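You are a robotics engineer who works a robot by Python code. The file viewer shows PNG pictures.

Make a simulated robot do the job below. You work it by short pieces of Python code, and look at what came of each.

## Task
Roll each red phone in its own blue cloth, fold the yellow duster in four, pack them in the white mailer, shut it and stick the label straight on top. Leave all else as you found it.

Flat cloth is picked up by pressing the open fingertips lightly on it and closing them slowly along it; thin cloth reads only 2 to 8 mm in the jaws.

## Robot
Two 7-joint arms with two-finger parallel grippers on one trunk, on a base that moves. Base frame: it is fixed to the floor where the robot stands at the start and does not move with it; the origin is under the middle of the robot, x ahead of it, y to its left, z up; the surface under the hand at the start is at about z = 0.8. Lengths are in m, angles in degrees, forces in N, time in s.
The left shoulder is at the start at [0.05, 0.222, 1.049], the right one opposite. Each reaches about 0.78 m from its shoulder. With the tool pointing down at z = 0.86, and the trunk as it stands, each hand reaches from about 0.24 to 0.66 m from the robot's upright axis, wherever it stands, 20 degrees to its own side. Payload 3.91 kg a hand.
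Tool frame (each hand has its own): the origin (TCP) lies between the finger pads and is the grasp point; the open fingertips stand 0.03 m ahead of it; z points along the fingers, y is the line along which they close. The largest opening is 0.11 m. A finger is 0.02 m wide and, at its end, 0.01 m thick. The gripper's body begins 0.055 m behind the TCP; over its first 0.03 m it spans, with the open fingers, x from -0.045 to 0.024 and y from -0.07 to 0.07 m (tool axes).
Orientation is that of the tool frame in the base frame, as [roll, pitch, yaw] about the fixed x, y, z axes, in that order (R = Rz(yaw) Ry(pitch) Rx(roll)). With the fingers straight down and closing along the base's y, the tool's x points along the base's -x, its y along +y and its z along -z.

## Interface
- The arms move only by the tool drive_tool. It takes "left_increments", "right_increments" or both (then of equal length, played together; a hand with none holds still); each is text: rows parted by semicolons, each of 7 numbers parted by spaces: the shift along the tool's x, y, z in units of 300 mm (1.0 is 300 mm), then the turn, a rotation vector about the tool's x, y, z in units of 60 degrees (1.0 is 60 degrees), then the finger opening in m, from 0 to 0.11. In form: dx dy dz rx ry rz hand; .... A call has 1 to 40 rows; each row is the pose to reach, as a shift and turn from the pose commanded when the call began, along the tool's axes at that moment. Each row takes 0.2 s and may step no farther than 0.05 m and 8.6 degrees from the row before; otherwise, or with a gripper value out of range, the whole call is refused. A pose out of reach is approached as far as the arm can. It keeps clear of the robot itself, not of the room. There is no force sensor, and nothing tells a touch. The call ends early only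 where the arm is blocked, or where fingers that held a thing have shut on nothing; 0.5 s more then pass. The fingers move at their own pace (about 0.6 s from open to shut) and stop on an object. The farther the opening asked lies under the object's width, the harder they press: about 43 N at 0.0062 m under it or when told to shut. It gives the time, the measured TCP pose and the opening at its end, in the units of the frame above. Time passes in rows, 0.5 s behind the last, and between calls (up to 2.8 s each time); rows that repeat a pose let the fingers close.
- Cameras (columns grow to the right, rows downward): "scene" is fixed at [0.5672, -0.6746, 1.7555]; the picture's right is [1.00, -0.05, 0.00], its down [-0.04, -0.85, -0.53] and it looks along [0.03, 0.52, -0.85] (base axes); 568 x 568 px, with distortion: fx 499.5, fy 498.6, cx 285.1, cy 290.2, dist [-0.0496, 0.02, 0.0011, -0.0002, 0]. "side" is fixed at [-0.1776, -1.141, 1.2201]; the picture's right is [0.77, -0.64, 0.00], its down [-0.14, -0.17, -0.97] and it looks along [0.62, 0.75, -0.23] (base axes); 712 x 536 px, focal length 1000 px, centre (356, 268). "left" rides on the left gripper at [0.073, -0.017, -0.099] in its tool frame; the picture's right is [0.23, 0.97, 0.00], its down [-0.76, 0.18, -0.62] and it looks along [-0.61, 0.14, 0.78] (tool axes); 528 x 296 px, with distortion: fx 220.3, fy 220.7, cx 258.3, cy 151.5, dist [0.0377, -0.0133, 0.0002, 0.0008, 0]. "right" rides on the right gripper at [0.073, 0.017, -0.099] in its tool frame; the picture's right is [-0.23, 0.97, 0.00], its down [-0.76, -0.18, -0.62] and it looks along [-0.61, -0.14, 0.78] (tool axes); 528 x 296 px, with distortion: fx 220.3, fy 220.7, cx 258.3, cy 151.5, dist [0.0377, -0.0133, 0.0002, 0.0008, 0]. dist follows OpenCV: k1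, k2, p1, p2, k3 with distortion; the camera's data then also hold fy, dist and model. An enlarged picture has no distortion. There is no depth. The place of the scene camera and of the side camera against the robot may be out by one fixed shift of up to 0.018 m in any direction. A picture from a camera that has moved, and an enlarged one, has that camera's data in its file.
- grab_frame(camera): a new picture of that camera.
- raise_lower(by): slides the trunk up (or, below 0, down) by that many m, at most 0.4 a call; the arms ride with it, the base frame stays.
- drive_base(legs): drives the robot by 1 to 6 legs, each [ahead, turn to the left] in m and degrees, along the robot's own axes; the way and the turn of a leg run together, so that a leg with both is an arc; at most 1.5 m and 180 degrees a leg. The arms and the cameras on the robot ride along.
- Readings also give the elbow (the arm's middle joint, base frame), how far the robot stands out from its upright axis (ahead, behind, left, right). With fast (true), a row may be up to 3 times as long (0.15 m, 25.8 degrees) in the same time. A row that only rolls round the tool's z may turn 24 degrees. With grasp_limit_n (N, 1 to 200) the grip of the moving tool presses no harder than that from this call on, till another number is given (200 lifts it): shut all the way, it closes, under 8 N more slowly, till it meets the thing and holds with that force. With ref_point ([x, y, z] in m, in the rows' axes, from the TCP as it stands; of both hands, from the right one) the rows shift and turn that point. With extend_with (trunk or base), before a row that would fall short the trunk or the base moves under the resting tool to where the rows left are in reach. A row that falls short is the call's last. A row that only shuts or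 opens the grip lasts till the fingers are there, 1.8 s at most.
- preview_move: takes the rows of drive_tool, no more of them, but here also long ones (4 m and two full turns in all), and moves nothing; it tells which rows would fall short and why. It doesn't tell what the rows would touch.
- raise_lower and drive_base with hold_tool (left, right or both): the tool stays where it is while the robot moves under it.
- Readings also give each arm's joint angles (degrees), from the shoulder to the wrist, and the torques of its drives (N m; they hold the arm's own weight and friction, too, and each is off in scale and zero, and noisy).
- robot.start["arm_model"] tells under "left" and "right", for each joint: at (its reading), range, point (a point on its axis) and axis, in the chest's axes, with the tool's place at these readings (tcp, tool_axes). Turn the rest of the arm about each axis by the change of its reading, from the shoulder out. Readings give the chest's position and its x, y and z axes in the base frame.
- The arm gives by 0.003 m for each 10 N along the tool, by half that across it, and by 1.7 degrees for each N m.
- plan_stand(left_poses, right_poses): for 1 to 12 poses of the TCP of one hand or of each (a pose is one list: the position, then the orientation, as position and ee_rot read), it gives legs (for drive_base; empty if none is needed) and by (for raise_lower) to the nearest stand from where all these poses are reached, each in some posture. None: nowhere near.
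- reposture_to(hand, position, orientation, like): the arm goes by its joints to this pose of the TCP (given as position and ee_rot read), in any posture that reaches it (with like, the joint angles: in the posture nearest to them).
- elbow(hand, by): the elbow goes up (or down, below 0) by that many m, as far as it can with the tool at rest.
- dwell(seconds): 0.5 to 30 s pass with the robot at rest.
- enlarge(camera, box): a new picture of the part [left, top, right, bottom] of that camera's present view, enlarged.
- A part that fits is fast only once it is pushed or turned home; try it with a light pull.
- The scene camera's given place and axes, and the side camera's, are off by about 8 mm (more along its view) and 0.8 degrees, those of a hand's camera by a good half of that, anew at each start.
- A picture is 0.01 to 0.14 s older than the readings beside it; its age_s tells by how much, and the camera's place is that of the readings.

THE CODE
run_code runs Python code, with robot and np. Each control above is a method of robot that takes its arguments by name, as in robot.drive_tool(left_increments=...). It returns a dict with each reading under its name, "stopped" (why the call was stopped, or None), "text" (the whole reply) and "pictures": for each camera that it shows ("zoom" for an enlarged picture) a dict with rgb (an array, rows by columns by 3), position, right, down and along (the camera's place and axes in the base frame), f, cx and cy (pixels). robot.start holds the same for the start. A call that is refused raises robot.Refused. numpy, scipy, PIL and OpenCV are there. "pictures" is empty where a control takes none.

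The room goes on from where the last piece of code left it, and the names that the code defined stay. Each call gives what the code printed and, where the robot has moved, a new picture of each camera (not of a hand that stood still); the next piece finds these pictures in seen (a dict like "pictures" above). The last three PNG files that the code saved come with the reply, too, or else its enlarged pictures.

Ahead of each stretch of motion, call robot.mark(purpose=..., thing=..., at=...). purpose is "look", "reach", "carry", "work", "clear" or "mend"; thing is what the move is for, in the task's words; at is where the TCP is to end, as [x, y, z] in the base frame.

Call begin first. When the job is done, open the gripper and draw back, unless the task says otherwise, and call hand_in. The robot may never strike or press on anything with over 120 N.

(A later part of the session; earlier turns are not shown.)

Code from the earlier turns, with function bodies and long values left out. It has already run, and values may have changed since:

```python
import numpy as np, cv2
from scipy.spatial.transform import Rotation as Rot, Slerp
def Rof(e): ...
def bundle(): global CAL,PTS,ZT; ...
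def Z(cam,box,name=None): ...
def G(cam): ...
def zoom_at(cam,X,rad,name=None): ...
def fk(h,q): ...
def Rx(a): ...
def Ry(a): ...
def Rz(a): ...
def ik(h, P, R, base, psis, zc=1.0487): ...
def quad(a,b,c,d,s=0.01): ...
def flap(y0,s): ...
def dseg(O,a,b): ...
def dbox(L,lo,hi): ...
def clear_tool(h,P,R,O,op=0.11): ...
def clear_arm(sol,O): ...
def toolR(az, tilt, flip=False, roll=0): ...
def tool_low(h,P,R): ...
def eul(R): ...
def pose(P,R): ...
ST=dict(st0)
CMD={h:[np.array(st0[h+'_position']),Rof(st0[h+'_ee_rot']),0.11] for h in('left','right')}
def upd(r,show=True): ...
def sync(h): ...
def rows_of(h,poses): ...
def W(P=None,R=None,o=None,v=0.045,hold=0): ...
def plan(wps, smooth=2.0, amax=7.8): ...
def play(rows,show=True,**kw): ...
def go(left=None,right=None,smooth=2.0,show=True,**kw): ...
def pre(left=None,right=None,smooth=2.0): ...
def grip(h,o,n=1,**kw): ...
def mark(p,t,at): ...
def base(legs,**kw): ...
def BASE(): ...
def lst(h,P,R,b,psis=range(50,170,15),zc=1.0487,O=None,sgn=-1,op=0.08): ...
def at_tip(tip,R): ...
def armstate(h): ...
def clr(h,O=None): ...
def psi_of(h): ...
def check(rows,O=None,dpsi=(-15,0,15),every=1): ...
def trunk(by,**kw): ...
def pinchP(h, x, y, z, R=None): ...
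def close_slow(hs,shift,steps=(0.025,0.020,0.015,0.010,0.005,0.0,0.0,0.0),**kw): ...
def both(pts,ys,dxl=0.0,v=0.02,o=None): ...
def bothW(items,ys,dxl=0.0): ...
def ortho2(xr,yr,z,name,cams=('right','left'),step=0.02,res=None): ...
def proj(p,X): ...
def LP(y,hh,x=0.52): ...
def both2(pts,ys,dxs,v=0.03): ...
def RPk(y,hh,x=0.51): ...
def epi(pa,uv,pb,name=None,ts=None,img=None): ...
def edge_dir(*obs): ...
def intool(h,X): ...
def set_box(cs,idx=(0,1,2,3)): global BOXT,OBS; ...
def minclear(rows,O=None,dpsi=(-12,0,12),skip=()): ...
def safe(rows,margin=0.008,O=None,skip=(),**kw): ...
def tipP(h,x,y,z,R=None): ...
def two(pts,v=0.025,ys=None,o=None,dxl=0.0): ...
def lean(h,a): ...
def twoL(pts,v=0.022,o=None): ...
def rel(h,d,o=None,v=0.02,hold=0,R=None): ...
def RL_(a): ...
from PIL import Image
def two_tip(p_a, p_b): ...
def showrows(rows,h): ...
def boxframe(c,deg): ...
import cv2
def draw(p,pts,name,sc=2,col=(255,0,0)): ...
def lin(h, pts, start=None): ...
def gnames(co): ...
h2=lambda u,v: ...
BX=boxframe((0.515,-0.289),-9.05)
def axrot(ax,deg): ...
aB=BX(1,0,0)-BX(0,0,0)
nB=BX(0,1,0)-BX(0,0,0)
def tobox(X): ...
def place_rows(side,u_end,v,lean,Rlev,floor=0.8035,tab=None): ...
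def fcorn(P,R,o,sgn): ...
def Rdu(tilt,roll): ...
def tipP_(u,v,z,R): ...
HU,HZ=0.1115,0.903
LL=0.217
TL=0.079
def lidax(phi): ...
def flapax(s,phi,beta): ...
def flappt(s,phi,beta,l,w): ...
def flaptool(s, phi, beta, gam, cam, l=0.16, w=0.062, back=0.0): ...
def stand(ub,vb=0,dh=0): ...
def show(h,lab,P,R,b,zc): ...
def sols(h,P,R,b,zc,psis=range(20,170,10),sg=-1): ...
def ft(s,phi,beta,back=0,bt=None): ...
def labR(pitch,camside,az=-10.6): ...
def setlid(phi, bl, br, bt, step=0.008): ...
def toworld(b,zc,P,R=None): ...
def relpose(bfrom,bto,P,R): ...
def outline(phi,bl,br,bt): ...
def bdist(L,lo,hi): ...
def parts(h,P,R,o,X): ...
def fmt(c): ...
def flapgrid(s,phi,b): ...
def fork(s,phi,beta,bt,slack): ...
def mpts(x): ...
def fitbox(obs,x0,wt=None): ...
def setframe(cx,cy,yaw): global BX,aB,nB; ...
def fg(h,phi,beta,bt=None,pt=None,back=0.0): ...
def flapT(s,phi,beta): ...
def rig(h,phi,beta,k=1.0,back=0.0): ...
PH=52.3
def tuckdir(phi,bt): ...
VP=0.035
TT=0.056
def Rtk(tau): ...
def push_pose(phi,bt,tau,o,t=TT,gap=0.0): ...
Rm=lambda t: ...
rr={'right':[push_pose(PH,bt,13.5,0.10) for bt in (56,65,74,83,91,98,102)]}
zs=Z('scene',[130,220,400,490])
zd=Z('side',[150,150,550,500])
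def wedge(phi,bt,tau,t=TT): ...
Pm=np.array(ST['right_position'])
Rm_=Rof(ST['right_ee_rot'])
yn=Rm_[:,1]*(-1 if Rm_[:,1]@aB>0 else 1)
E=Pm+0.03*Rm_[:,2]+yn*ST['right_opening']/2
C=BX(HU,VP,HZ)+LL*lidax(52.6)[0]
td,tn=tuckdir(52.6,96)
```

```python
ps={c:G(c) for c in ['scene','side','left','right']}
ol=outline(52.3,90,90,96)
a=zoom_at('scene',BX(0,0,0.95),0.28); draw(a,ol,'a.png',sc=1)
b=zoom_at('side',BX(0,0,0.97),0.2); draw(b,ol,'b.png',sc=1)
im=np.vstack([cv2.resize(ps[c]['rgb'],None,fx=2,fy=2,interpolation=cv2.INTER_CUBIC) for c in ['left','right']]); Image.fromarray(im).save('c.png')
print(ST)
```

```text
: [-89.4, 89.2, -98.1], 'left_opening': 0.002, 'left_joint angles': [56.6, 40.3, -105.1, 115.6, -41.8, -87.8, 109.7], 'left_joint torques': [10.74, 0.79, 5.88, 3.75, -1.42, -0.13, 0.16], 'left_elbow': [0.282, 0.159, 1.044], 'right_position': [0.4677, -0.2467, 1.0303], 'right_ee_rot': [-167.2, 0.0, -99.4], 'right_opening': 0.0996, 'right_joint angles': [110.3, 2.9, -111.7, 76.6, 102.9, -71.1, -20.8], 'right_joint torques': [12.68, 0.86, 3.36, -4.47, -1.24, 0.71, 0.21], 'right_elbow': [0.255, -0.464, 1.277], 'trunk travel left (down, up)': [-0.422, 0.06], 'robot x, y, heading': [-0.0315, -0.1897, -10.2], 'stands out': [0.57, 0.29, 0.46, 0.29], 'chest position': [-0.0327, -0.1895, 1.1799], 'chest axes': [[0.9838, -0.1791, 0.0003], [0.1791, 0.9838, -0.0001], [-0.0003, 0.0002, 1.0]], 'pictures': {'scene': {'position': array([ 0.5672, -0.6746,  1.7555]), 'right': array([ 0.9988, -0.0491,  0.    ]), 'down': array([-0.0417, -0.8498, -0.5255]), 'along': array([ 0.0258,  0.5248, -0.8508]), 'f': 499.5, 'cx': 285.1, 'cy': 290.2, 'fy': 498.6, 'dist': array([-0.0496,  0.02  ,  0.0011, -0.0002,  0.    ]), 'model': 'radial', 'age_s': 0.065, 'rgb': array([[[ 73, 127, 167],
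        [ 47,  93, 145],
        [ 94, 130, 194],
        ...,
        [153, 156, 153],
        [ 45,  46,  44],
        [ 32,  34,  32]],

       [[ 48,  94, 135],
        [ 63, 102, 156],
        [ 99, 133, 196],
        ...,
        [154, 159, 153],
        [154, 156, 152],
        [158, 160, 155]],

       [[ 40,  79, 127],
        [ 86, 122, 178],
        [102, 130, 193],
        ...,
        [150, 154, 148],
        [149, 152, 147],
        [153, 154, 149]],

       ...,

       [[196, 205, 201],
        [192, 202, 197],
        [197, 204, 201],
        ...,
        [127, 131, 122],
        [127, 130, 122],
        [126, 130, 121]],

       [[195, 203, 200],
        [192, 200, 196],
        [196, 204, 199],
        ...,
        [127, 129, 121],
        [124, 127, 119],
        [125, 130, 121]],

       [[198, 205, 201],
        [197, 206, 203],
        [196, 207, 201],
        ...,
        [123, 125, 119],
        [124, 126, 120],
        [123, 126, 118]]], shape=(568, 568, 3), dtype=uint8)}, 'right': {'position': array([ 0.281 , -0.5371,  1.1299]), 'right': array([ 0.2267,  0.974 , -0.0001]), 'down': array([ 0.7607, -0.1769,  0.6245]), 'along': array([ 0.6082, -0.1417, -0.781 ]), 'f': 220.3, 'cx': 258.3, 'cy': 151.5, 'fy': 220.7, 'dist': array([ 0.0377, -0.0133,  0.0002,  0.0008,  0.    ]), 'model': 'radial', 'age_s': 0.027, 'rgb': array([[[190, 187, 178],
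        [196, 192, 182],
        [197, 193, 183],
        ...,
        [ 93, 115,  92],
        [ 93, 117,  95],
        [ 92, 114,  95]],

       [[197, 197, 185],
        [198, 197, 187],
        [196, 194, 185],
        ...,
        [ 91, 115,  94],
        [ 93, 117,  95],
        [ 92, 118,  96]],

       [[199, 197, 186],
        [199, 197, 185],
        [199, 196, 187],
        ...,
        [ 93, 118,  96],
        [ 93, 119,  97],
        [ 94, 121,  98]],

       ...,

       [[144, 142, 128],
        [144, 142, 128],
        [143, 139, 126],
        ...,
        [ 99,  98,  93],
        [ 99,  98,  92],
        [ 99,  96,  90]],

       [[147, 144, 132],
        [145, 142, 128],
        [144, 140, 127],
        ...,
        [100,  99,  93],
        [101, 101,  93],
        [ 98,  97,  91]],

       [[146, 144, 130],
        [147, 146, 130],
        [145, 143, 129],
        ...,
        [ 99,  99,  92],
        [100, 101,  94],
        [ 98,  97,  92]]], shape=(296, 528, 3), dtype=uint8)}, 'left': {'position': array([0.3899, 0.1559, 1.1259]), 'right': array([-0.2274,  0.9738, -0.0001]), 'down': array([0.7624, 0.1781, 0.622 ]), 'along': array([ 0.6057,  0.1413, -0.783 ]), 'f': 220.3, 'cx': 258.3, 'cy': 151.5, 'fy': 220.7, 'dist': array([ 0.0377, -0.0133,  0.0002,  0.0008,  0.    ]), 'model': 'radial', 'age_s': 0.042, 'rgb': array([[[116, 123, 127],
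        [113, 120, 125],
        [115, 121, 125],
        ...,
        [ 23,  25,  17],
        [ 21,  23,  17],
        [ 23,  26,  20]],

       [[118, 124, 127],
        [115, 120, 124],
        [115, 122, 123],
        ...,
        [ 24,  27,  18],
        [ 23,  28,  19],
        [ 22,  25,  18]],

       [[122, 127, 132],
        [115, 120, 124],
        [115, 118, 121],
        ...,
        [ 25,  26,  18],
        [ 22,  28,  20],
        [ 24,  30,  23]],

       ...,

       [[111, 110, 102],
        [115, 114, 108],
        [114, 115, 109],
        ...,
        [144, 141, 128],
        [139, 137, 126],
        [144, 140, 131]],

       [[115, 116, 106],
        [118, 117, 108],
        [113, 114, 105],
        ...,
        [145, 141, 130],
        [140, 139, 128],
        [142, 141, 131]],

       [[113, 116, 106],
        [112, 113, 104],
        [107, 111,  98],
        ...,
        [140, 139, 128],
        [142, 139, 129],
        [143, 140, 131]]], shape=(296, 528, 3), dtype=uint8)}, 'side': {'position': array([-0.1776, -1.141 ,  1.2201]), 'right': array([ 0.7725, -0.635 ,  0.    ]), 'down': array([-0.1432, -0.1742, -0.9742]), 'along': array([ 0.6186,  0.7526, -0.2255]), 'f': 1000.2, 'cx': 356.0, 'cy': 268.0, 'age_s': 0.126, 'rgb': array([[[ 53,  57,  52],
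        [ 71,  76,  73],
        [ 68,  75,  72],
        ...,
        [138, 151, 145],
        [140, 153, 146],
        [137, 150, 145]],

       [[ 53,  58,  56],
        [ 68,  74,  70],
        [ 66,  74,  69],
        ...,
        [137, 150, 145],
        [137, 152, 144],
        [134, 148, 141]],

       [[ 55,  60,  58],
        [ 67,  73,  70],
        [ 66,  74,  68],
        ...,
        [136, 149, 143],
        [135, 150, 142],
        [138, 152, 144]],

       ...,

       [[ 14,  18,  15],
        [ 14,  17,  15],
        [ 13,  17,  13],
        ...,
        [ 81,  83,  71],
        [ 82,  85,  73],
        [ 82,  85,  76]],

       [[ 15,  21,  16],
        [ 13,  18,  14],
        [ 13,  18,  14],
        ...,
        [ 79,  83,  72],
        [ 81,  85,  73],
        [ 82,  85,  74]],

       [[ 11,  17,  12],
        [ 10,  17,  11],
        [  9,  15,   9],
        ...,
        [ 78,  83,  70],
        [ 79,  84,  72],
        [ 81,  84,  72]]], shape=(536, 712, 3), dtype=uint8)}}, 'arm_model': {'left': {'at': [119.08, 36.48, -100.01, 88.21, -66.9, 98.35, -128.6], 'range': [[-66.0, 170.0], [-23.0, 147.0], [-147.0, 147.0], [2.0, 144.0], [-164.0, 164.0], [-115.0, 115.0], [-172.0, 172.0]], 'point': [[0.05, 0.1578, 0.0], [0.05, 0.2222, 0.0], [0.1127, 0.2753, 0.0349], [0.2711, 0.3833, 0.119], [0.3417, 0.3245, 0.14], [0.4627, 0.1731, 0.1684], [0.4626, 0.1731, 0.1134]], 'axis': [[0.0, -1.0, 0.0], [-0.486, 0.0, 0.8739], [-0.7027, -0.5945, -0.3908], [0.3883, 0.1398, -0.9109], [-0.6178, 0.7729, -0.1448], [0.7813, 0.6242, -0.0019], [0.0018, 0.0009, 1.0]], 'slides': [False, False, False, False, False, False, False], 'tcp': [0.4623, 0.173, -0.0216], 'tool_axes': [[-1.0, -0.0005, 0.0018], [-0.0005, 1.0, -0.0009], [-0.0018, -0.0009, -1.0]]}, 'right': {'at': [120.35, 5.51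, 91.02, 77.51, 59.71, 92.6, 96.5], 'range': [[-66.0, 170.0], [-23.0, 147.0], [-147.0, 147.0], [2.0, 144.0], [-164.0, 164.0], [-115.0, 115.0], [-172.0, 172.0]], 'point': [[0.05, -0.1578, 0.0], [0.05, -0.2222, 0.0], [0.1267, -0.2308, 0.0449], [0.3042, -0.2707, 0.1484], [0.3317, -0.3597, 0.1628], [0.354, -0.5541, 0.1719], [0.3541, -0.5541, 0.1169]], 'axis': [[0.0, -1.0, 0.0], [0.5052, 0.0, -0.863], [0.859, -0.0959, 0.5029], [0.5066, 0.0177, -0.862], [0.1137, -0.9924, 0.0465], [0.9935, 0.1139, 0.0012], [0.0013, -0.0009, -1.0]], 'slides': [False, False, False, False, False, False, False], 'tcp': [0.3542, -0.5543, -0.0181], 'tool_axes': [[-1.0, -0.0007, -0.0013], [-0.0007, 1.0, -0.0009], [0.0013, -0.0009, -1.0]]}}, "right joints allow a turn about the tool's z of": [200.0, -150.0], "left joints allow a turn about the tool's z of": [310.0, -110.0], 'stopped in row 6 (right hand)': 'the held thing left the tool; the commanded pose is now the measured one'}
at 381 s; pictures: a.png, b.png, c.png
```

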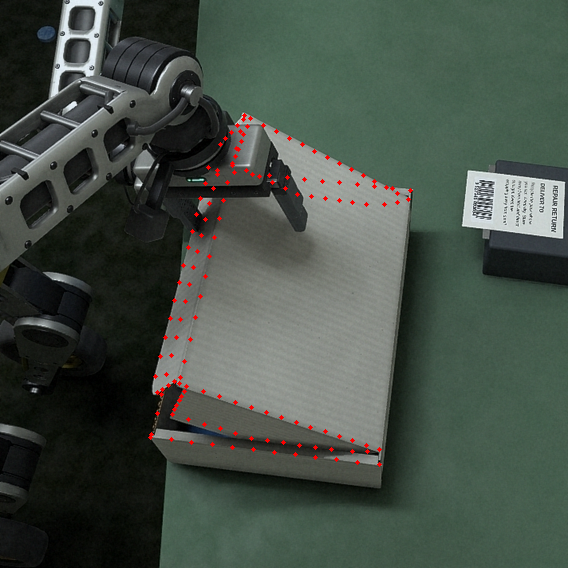

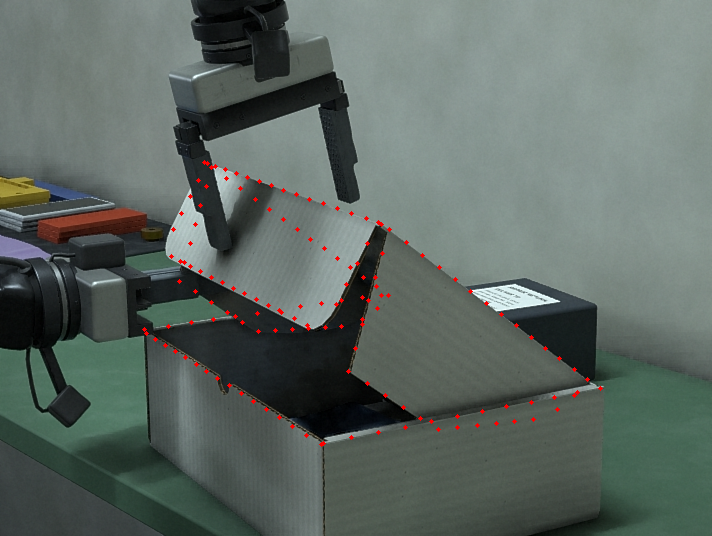

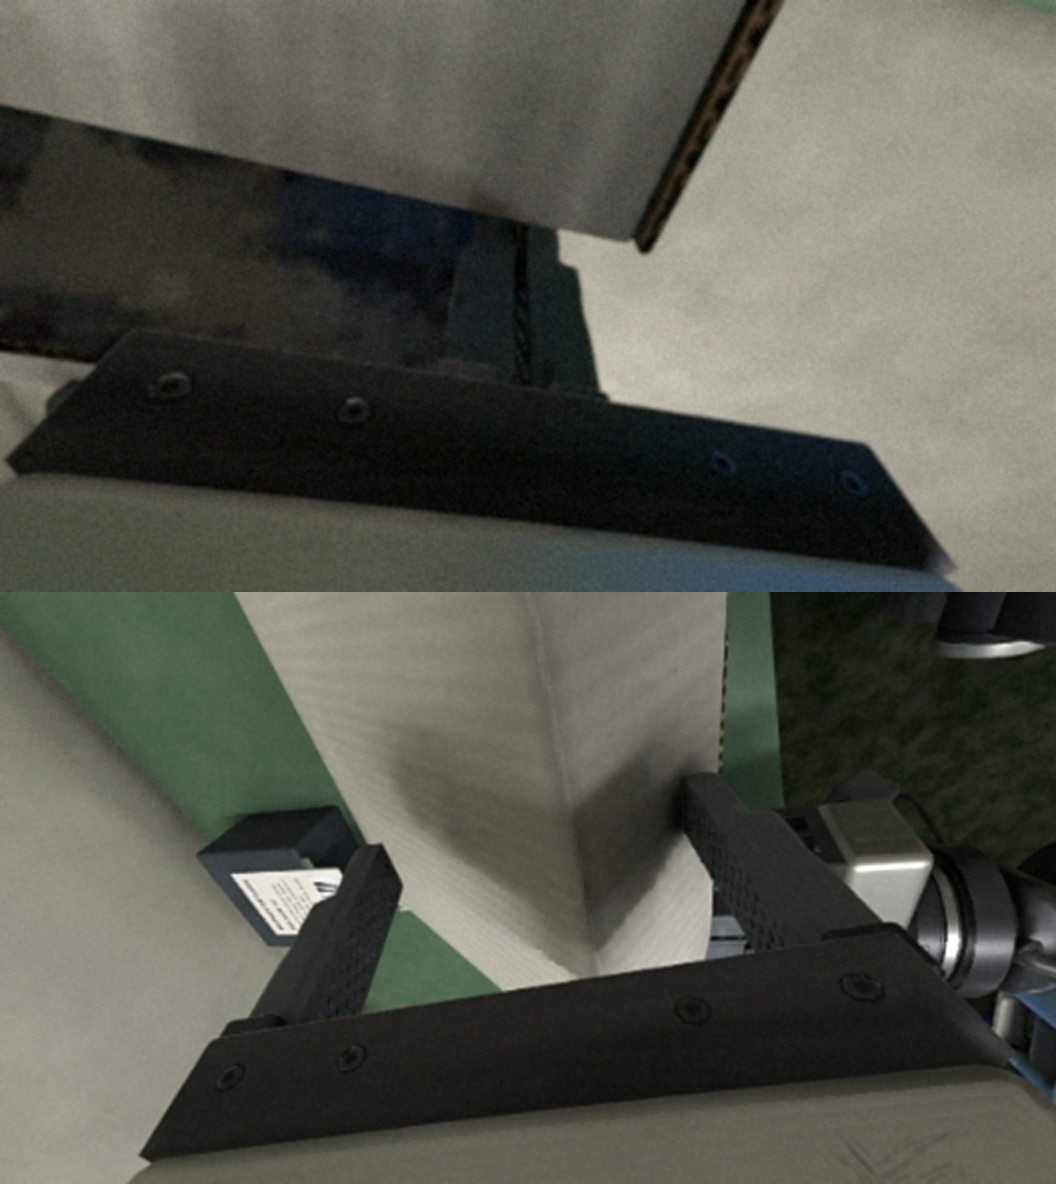

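```python
P,R,o=CMD['right']
yn=R[:,1] if R[:,1]@aB<0 else -R[:,1]
E0=P+yn*o/2+0.03*R[:,2]; print('E now cmd',tobox(E0), 'meas',tobox(np.array(ST['right_position'])+ (lambda Rm:(Rm[:,1] if Rm[:,1]@aB<0 else -Rm[:,1])*o/2+0.03*Rm[:,2])(Rof(ST['right_ee_rot']))))
for bt in (96,100,103,106):
    for t in (0.050,0.055):
        Pw,Rw,ow,d=wedge(52.6,bt,13.5,t)
        print(bt,t,tobox(Pw).round(4),'o %.4f d %.4f'%(ow,d),'E',tobox(Pw+yn*ow/2+0.03*Rw[:,2]).round(4),'F',tobox(Pw-yn*ow/2+0.03*Rw[:,2]).round(4))
for phi in (60,66,69,72,74):
    for bt in (96,100,103,106):
        td,tn=tuckdir(phi,bt); C=BX(HU,VP,HZ)+LL*lidax(phi)[0]
        print(phi,bt,'tip',tobox(C+TL*td).round(4),'crease',tobox(C).round(4))
# is the near finger's face clear of the crease?
Pw,Rw,ow,d=wedge(52.6,103,13.5,0.055)
M=setlid(52.6,90,90,103,0.004)
for k in ('lid','tuck','walls'): print(k,fmt(parts('right',Pw,Rw,ow,M[k])))
```

```text
E now cmd [-0.0847  0.035   0.9882] meas [-0.0874  0.0357  0.99  ]
96 0.05 [-0.0631  0.035   1.03  ] o 0.0666 d 0.0455 E [-0.0885  0.035   0.9931] F [-0.0237  0.035   1.0086]
96 0.055 [-0.0626  0.035   1.0265] o 0.0730 d 0.0500 E [-0.0911  0.035   0.9888] F [-0.0201  0.035   1.0058]
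100 0.05 [-0.0603  0.035   1.0281] o 0.0662 d 0.0486 E [-0.0855  0.035   0.9912] F [-0.0212  0.035   1.0067]
100 0.055 [-0.0595  0.035   1.0244] o 0.0725 d 0.0535 E [-0.0878  0.035   0.9868] F [-0.0173  0.035   1.0037]
103 0.05 [-0.0583  0.035   1.0268] o 0.0656 d 0.0509 E [-0.0832  0.035   0.99  ] F [-0.0194  0.035   1.0053]
103 0.055 [-0.0573  0.035   1.023 ] o 0.0719 d 0.0560 E [-0.0852  0.035   0.9855] F [-0.0153  0.035   1.0022]
106 0.05 [-0.0563  0.035   1.0257] o 0.0649 d 0.0530 E [-0.0808  0.035   0.9889] F [-0.0177  0.035   1.0041]
106 0.055 [-0.0551  0.035   1.0217] o 0.0711 d 0.0583 E [-0.0826  0.035   0.9842] F [-0.0135  0.035   1.0008]
60 96 tip [-0.1086  0.035   0.9393] crease [-0.0764  0.035   1.0115]
60 100 tip [-0.1034  0.035   0.9373] crease [-0.0764  0.035   1.0115]
60 103 tip [-0.0995  0.035   0.936 ] crease [-0.0764  0.035   1.0115]
60 106 tip [-0.0955  0.035   0.9348] crease [-0.0764  0.035   1.0115]
66 96 tip [-0.1112  0.035   0.9161] crease [-0.0867  0.035   0.9913]
66 100 tip [-0.1059  0.035   0.9146] crease [-0.0867  0.035   0.9913]
66 103 tip [-0.1018  0.035   0.9137] crease [-0.0867  0.035   0.9913]
66 106 tip [-0.0977  0.035   0.913 ] crease [-0.0867  0.035   0.9913]
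69 96 tip [-0.1115  0.035   0.9045] crease [-0.0911  0.035   0.9808]
69 100 tip [-0.1062  0.035   0.9032] crease [-0.0911  0.035   0.9808]
69 103 tip [-0.1021  0.035   0.9025] crease [-0.0911  0.035   0.9808]
69 106 tip [-0.098   0.035   0.9021] crease [-0.0911  0.035   0.9808]
72 96 tip [-0.1113  0.035   0.8928] crease [-0.0949  0.035   0.9701]
72 100 tip [-0.1059  0.035   0.8918] crease [-0.0949  0.035   0.9701]
72 103 tip [-0.1018  0.035   0.8914] crease [-0.0949  0.035   0.9701]
72 106 tip [-0.0976  0.035   0.8911] crease [-0.0949  0.035   0.9701]
74 96 tip [-0.1108  0.035   0.885 ] crease [-0.0971  0.035   0.9628]
74 100 tip [-0.1054  0.035   0.8842] crease [-0.0971  0.035   0.9628]
74 103 tip [-0.1012  0.035   0.8839] crease [-0.0971  0.035   0.9628]
74 106 tip [-0.0971  0.035   0.8838] crease [-0.0971  0.035   0.9628]
lid f+ 35 f- 2 body 43 side 43 cam 76 wrist 71
tuck f+ 2 f- 37 body 43 side 43 cam 76 wrist 71
walls f+ 83 f- 138 body 161 side 170 cam 201 wrist 202
at 381 s; pictures: none, as the robot has not moved
```

```python
Pw,Rw,ow,d=wedge(52.6,105,13.5,0.054)
print(tobox(Pw),ow,d)
mark('work','white mailer',Pw)
rows=lin('right',[(Pw,Rw,ow-0.001,5)])
print(robot.preview_move(right_increments=rows_of('right',rows))['text'][:300])
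r=play({'right':rows},grasp_limit_n=43)
print(ST['right_joint torques'],ST['left_position'],ST['left_joint torques'])
ol=outline(52.3,90,90,102)
a=zoom_at('scene',BX(0,0,0.95),0.28); draw(a,ol,'a.png',sc=1)
b=zoom_at('side',BX(0,0,0.97),0.2); draw(b,ol,'b.png',sc=1)
```

```text
[-0.056   0.035   1.0229] 0.07013223488338016 0.05646826581025217
every row is in reach
right n 5 at [0.4572, -0.2453, 1.0246] err mm [0.2 0.3 1.7] deg 0.3 op 0.0668 elb [0.253, -0.468, 1.281] q [111.2, 3.6, -112.9, 80.6, 102.3, -69.0, -17.8] zc 1.1806
[11.77, 1.21, 3.37, -3.4, -0.38, 0.01, 0.37] [0.456, -0.1373, 0.9382] [9.38, -0.14, 5.11, 3.57, -1.39, -0.27, 0.34]
at 382 s; pictures: scene, right, left, side, a.png, b.png
```

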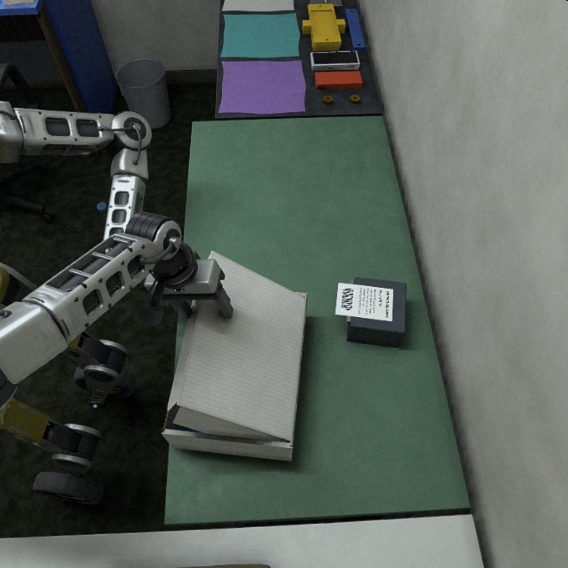

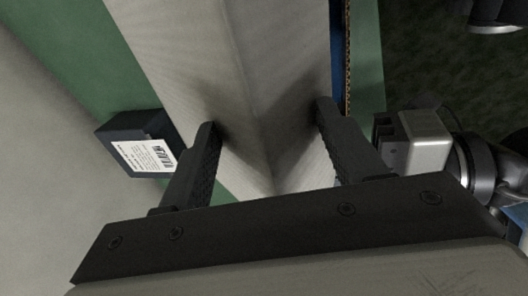

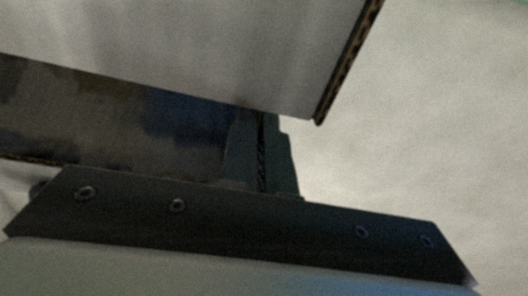

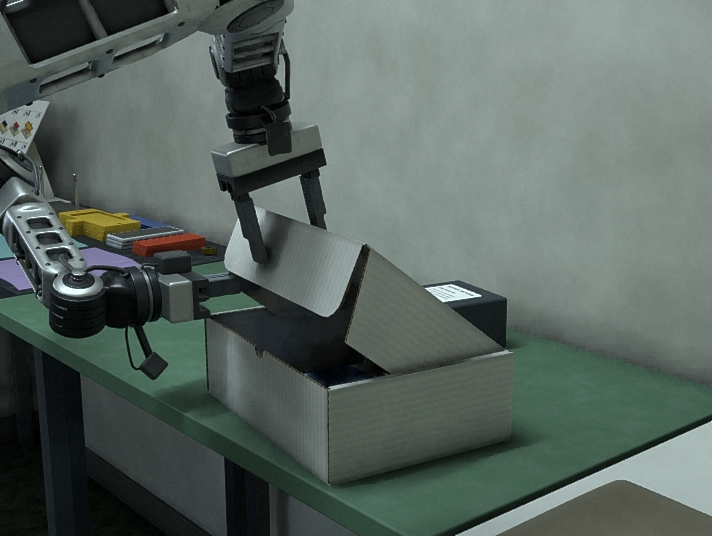

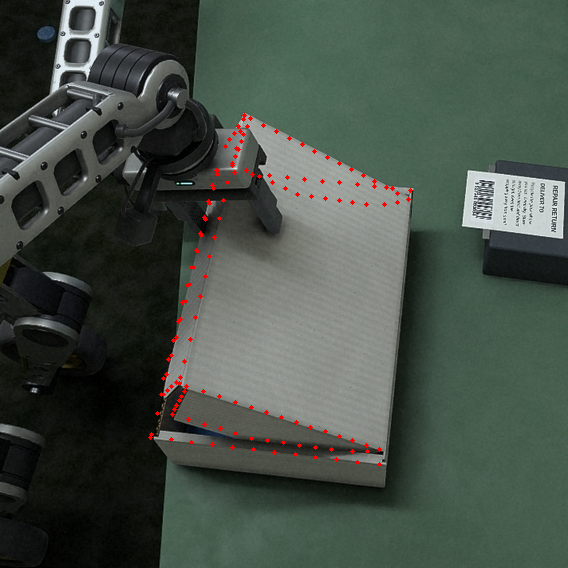

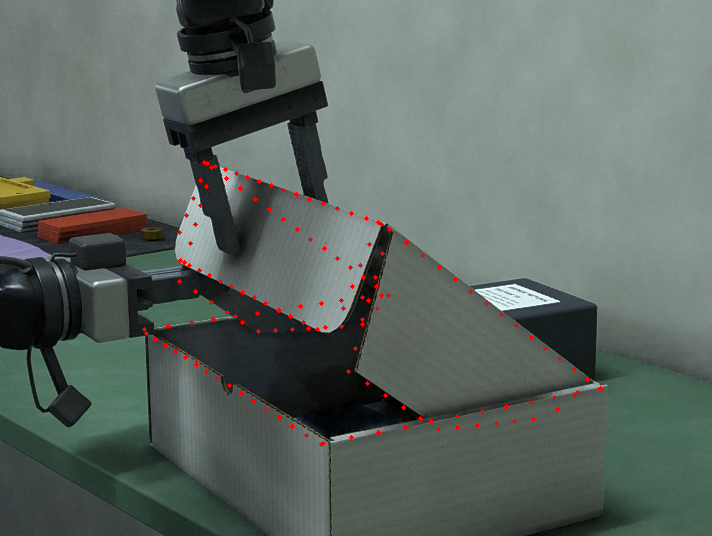

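```python
za=zoom_at('scene',BX(0,0,0.93),0.2,'a.png')
zb=zoom_at('side',BX(0,-0.02,0.92),0.16,'b.png')
pr=G('right'); draw(pr,outline(52.3,90,90,102),'c.png')
```

```text
at 382 s; pictures: a.png, b.png, c.png
```

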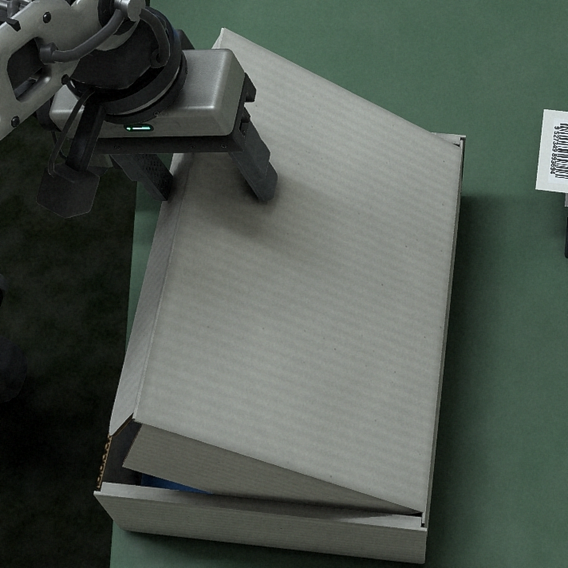

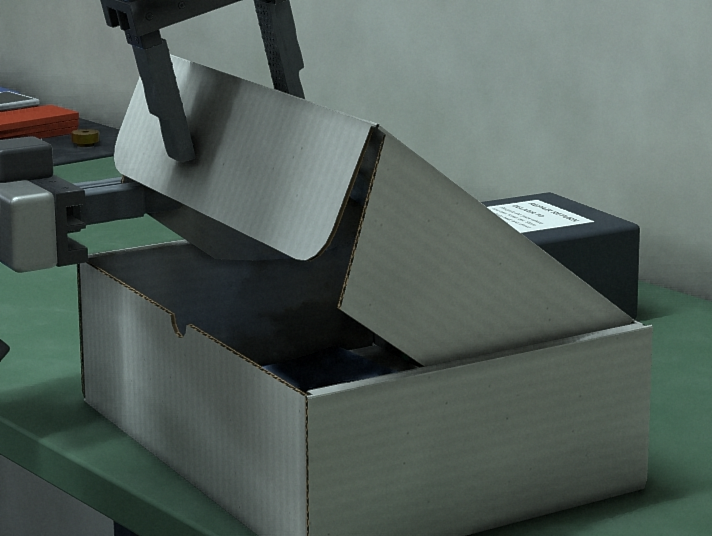

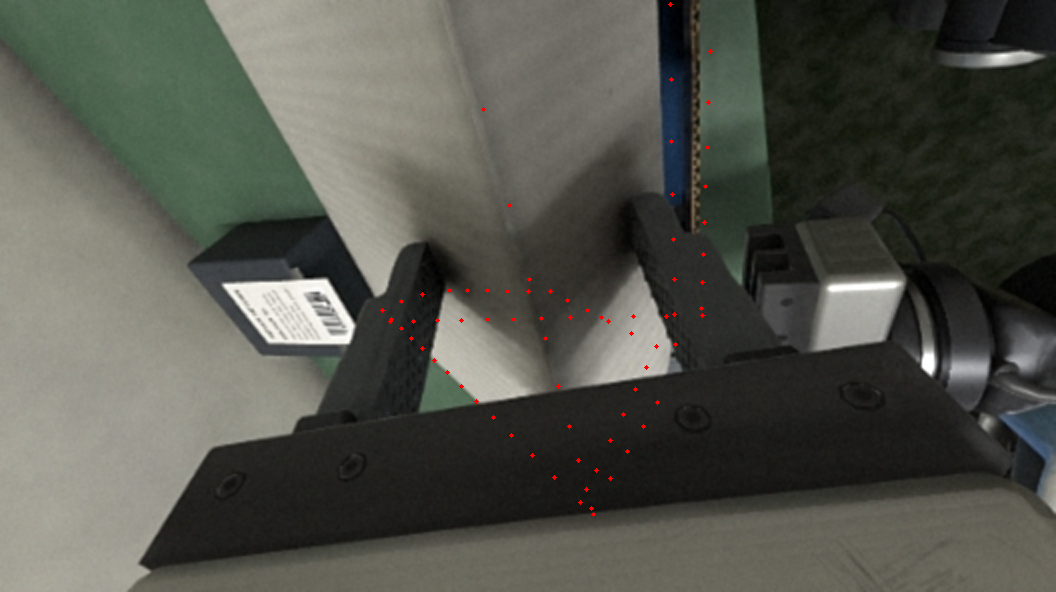

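```python
obs=[(za,'FR',(95,492)),(za,'BR',(427,530)),(za,'BL',(466,136)),(za,'lidL',(223,28)),(za,'lidR',(134,417)),(za,'upR',(124,467)),
     (zb,'FR',(307,395)),(zb,'BR',(652,325)),(zb,'FL',(78,263)),(zb,'lidR',(378,125)),(zb,'upR',(340,307)),(zb,'tuckR',(303,261))]
x=fitbox(obs,[0.509,-0.289,-8.5,52.5,90,90,101])
print(tobox(np.array([x[0],x[1],0.9])))
```

```text
fit [  0.5099  -0.2896  -8.7204  52.5642  90.      87.4893 102.2751] res mm {'FR:0': 0.7, 'BR:1': 2.3, 'BL:2': 2.0, 'lidL:3': 2.5, 'lidR:4': 1.8, 'upR:5': 1.0, 'FR:6': 0.7, 'BR:7': 2.0, 'FL:8': 4.7, 'lidR:9': 0.3, 'upR:10': 2.1, 'tuckR:11': 0.9}
[0.0033 0.0002 0.9   ]
at 382 s; pictures: none, as the robot has not moved
```

```python
setframe(0.5099,-0.2896,-8.7)
PL,RL_,_=CMD['left']; zL=RL_[:,2]
print(tobox(PL), tobox(PL+0.03*zL))
P1=PL+0.002*nB
P2=P1-0.056*zL
P3=P2+0.035*nB-0.004*zL+np.array([0,0,0.005])
P4=P2+0.085*nB+np.array([0,0,0.035])+0.005*zL
rows=lin('left',[(P1,None,0.014,2),(P2,None,0.014,3),(P3,None,0.02,2),(P4,None,0.03,2)])
print(robot.preview_move(left_increments=rows_of('left',rows))['text'][:400])
M=setlid(52.6,90,88,102,0.004)
for i,(P,R,o) in enumerate(rows):
    print(i,tobox(P).round(3),{k:fmt(parts('left',P,R,o,M[k])) for k in ('tuck','flapL','walls')})
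```

```text
[-0.0768  0.1418  0.9381] [-0.0468  0.1417  0.9381]
every row is in reach
0 [-0.077  0.143  0.938] {'tuck': 'f+ 27 f- 15 body 37 side 37 cam 119 wrist 71', 'flapL': 'f+ 6 f- 1 body 46 side 50 cam 110 wrist 74', 'walls': 'f+ 25 f- 25 body 23 side 60 cam 54 wrist 56'}
1 [-0.077  0.144  0.938] {'tuck': 'f+ 30 f- 14 body 37 side 37 cam 119 wrist 71', 'flapL': 'f+ 11 f- 3 body 46 side 50 cam 110 wrist 75', 'walls': 'f+ 25 f- 25 body 23 side 60 cam 54 wrist 56'}
2 [-0.095  0.144  0.938] {'tuck': 'f+ 30 f- 14 body 56 side 56 cam 132 wrist 89', 'flapL': 'f+ 11 f- 3 body 65 side 68 cam 125 wrist 93', 'walls': 'f+ 25 f- 25 body 41 side 68 cam 72 wrist 73'}
3 [-0.114  0.144  0.938] {'tuck': 'f+ 30 f- 17 body 74 side 75 cam 146 wrist 107', 'flapL': 'f+ 11 f- 3 body 84 side 86 cam 141 wrist 112', 'walls': 'f+ 25 f- 25 body 59 side 81 cam 91 wrist 91'}
4 [-0.133  0.144  0.938] {'tuck': 'f+ 32 f- 19 body 93 side 93 cam 160 wrist 125', 'flapL': 'f+ 21 f- 18 body 102 side 104 cam 157 wrist 130', 'walls': 'f+ 26 f- 26 body 77 side 95 cam 110 wrist 109'}
5 [-0.135  0.161  0.94 ] {'tuck': 'f+ 46 f- 26 body 95 side 97 cam 162 wrist 130', 'flapL': 'f+ 36 f- 20 body 104 side 106 cam 157 wrist 134', 'walls': 'f+ 33 f- 29 body 80 side 98 cam 111 wrist 112'}
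6 [-0.137  0.179  0.943] {'tuck': 'f+ 63 f- 37 body 97 side 103 cam 165 wrist 136', 'flapL': 'f+ 53 f- 29 body 106 side 110 cam 158 wrist 139', 'walls': 'f+ 47 f- 32 body 82 side 101 cam 113 wrist 116'}
7 [-0.132  0.204  0.958] {'tuck': 'f+ 83 f- 50 body 94 side 109 cam 161 wrist 140', 'flapL': 'f+ 78 f- 45 body 102 side 117 cam 152 wrist 142', 'walls': 'f+ 78 f- 53 body 82 side 112 cam 112 wrist 123'}
8 [-0.128  0.229  0.973] {'tuck': 'f+ 109 f- 70 body 95 side 120 cam 160 wrist 147', 'flapL': 'f+ 105 f- 66 body 99 side 128 cam 151 wrist 150', 'walls': 'f+ 109 f- 76 body 85 side 128 cam 115 wrist 134'}
at 382 s; pictures: scene, side
```

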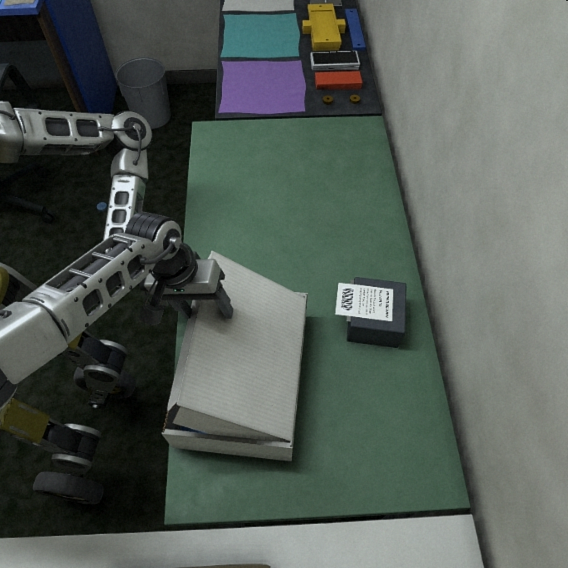

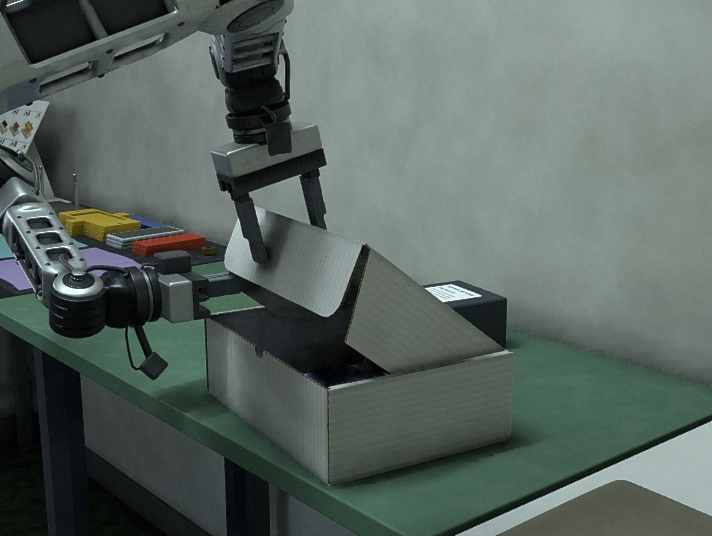

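```python
mark('clear','white mailer',P4)
r=play({'left':rows})
print(ST['right_position'],ST['right_opening'],ST['right_joint torques'])
za=zoom_at('scene',BX(0,0,0.93),0.2); draw(za,outline(52.6,90,88,102),'a.png',sc=1)
zb=zoom_at('side',BX(0,-0.02,0.92),0.16); draw(zb,outline(52.6,90,88,102),'b.png',sc=1)
```

```text
left n 9 at [0.4177, -0.0437, 0.9732] err mm [-0.5  0.3  0.2] deg 0.2 op 0.0304 elb [0.228, 0.248, 1.093] q [58.2, 62.4, -109.7, 132.5, -48.5, -84.2, 112.8] zc 1.1804
[0.4554, -0.2448, 1.0234] 0.0692 [13.23, 0.93, 4.05, -4.53, -0.94, 0.41, 0.21]
at 385 s; pictures: scene, left, side, a.png, b.png
```

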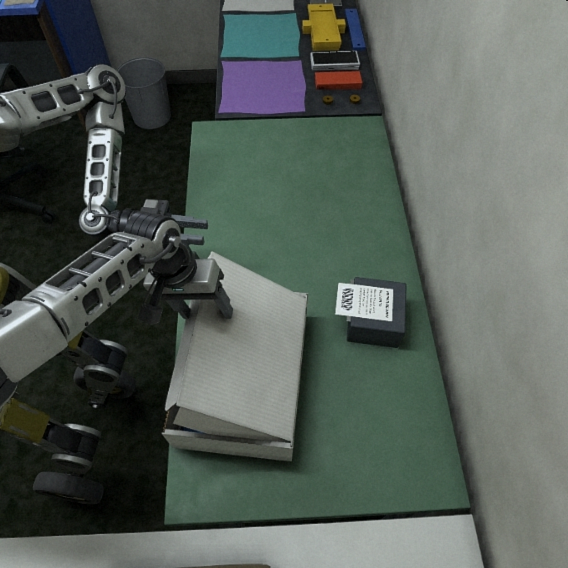

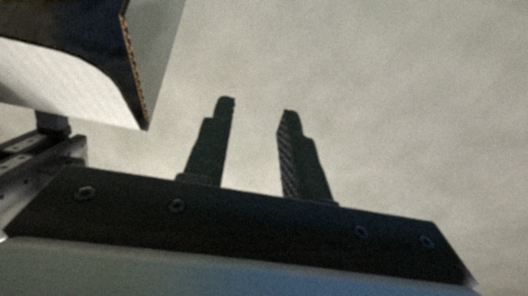

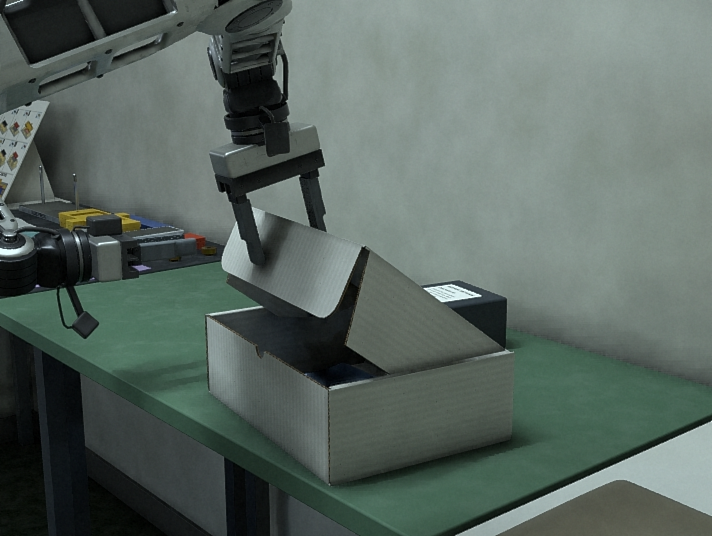

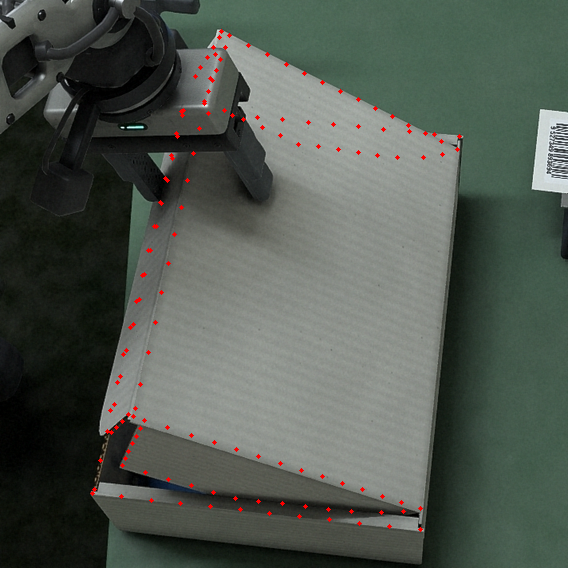

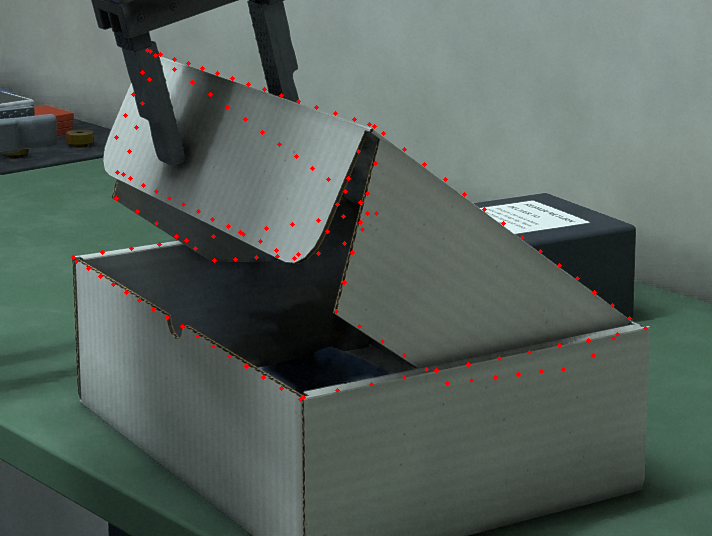

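```python
obs=[(za,'FR',(94,492)),(za,'BR',(423,530)),(za,'BL',(462,137)),(za,'lidL',(217,30)),(za,'lidR',(128,417)),(za,'upR',(122,469)),
     (zb,'FR',(304,398)),(zb,'BR',(649,326)),(zb,'FL',(72,257)),(zb,'lidR',(372,131)),(zb,'upR',(334,313)),(zb,'tuckR',(290,263))]
x=fitbox(obs,[0.509,-0.289,-8.5,52.5,90,90,99])
Pm=np.array(ST['right_position']); Rm=Rof(ST['right_ee_rot']); om=ST['right_opening']
def fingers(P,R,o):
    yn=R[:,1] if R[:,1]@aB<0 else -R[:,1]
    return P+yn*o/2+0.03*R[:,2], P-yn*o/2+0.03*R[:,2]
def inlid(X,phi):
    el,en=lidax(phi); d=X-BX(HU,0,HZ); return np.array([d@el,d@en,d@nB])
for nm,(P,R,o) in (('meas',(Pm,Rm,om)),('cmd',CMD['right'])):
    E,F=fingers(P,R,o); print(nm,'E',inlid(E,x[3]).round(4),'F',inlid(F,x[3]).round(4), 'bt from E',90+np.degrees(np.arctan2(LL+0.0018-inlid(E,x[3])[0],inlid(E,x[3])[1])))
pr=G('right'); draw(pr,outline(x[3],90,90,x[6]),'c.png')
```

```text
fit [ 0.5104 -0.2895 -8.6788 53.3691 90.     87.4516 98.3983] res mm {'FR:0': 1.5, 'BR:1': 1.6, 'BL:2': 1.7, 'lidL:3': 2.6, 'lidR:4': 2.3, 'upR:5': 1.2, 'FR:6': 0.5, 'BR:7': 2.1, 'FL:8': 1.1, 'lidR:9': 0.3, 'upR:10': 2.5, 'tuckR:11': 0.2}
meas E [0.2093 0.0519 0.0362] F [ 0.1648 -0.0011  0.0355] bt from E 100.37490811138058
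cmd E [0.2075 0.0513 0.0358] F [ 0.1632 -0.0018  0.0351] bt from E 102.4357849138228
at 385 s; pictures: c.png
```

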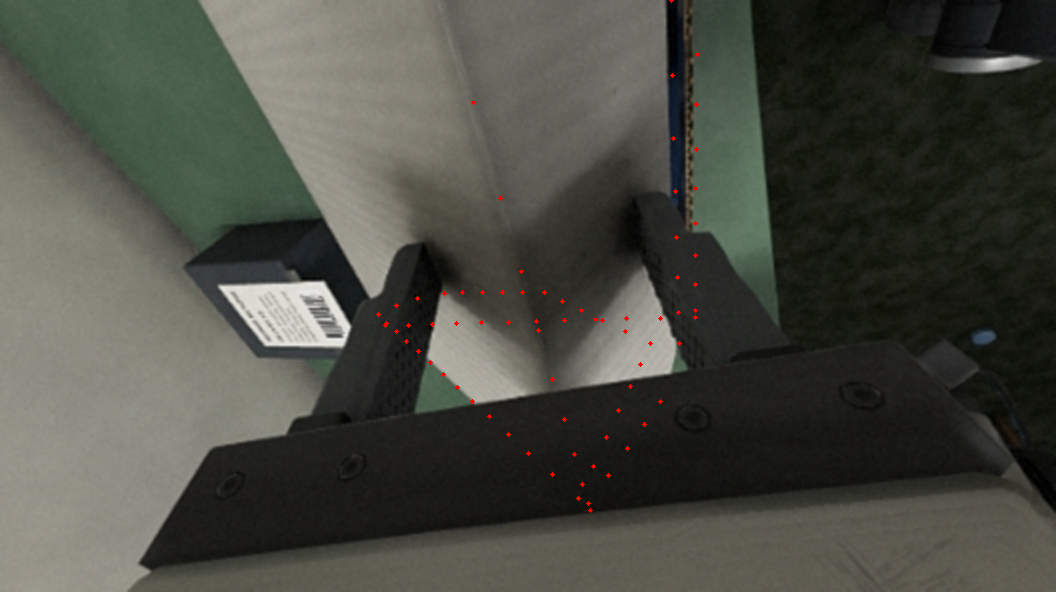

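```python
setframe(0.5103,-0.2895,-8.7)
PH=53.37
Ec,Fc=fingers(*CMD['right']); El,Fl=inlid(Ec,PH),inlid(Fc,PH)
def fromlid(c,phi):
    el,en=lidax(phi); return BX(HU,0,HZ)+c[0]*el+c[1]*en+c[2]*nB
Rref=CMD['right'][1].copy(); ynref=(Ec-Fc)/np.linalg.norm(Ec-Fc)
def pose_EF(E,F):
    o=np.linalg.norm(E-F); yn=(E-F)/o
    ax=np.cross(ynref,yn); R=Rot.from_rotvec(ax/max(1e-9,np.linalg.norm(ax))*np.arcsin(min(1,np.linalg.norm(ax)))).as_matrix()@Rref
    return (E+F)/2-0.03*R[:,2],R,o
El2=El+np.array([-0.0052,0.0,0]); Fl2=Fl.copy()
rows=[]
for k in range(1,8):
    s=k/7; phi=PH+(66.3-PH)*s; w=min(1,k/4)
    rows.append(pose_EF(fromlid(El+(El2-El)*w,phi),fromlid(Fl,phi)))
for P,R,o in rows: print(tobox(P).round(4),eul(R),round(o,4))
print(robot.preview_move(right_increments=rows_of('right',rows))['text'][:400])
M=setlid(66.3,90,88,103,0.004)
print({k:fmt(parts('right',*rows[-1],M[k])) for k in ('lid','tuck','walls')})
print('left',{k:fmt(parts('left',*CMD['left'],M[k])) for k in ('lid','tuck','flapL')})
```

```text
[-0.063   0.0353  1.0169] [np.float64(-163.816022764706), np.float64(0.003652413501929773), np.float64(-99.31378292404555)] 0.0683
[-0.0665  0.0354  1.0107] [np.float64(-161.1117532674954), np.float64(0.008343385259799324), np.float64(-99.32872911806147)] 0.0675
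[-0.0697  0.0354  1.0044] [np.float64(-158.38684309841358), np.float64(0.014179090376870436), np.float64(-99.3448159671017)] 0.0667
[-0.0728  0.0354  0.998 ] [np.float64(-155.64096574321567), np.float64(0.021268595536103933), np.float64(-99.36201620655004)] 0.0659
[-0.0757  0.0354  0.992 ] [np.float64(-153.79395079846097), np.float64(0.025125168040773735), np.float64(-99.36958570592877)] 0.0659
[-0.0785  0.0354  0.9859] [np.float64(-151.94693961240867), np.float64(0.029448142513636356), np.float64(-99.37761853454431)] 0.0659
[-0.0811  0.0354  0.9797] [np.float64(-150.09993254048715), np.float64(0.03426307023429053), np.float64(-99.38609913227113)] 0.0659
every row is in reach
{'lid': 'f+ 33 f- 2 body 43 side 43 cam 77 wrist 71', 'tuck': 'f+ 0 f- 33 body 43 side 43 cam 77 wrist 71', 'walls': 'f+ 31 f- 99 body 108 side 116 cam 146 wrist 147'}
left {'lid': 'f+ 105 f- 65 body 98 side 117 cam 171 wrist 147', 'tuck': 'f+ 109 f- 69 body 89 side 119 cam 138 wrist 143', 'flapL': 'f+ 105 f- 65 body 100 side 123 cam 141 wrist 150'}
at 385 s; pictures: scene, side
```

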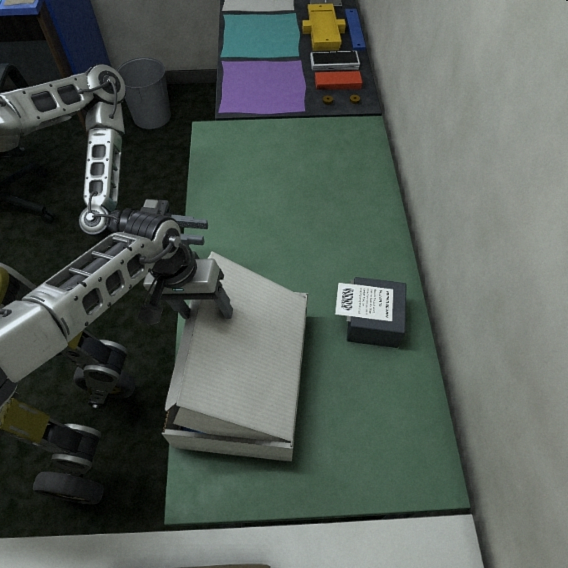

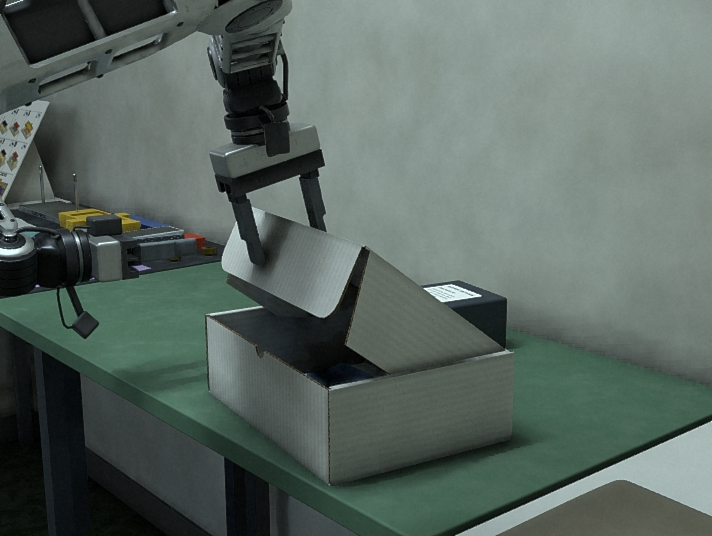

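```python
rows=[(P,R,(0.0691 if i==0 else 0.0659)) for i,(P,R,o) in enumerate(rows)]
mark('work','white mailer',rows[-1][0])
r=play({'right':rows})
print(ST['right_joint torques'])
za=zoom_at('scene',BX(0,0,0.9),0.2); draw(za,outline(66.3,90,88,103),'a.png',sc=1)
zb=zoom_at('side',BX(0,-0.02,0.9),0.16); draw(zb,outline(66.3,90,88,103),'b.png',sc=1)
pr=G('right'); draw(pr,outline(66.3,90,90,103),'c.png')
```

```text
right n 7 at [0.4346, -0.2413, 0.9811] err mm [-0.9  0.9  1.4] deg 0.3 op 0.0652 elb [0.25, -0.455, 1.294] q [114.6, 1.1, -122.7, 98.2, 78.8, -58.2, 11.0] zc 1.1802
[11.63, 1.07, 3.84, -4.11, -0.82, 0.21, 0.19]
at 387 s; pictures: scene, right, side, a.png, b.png, c.png
```

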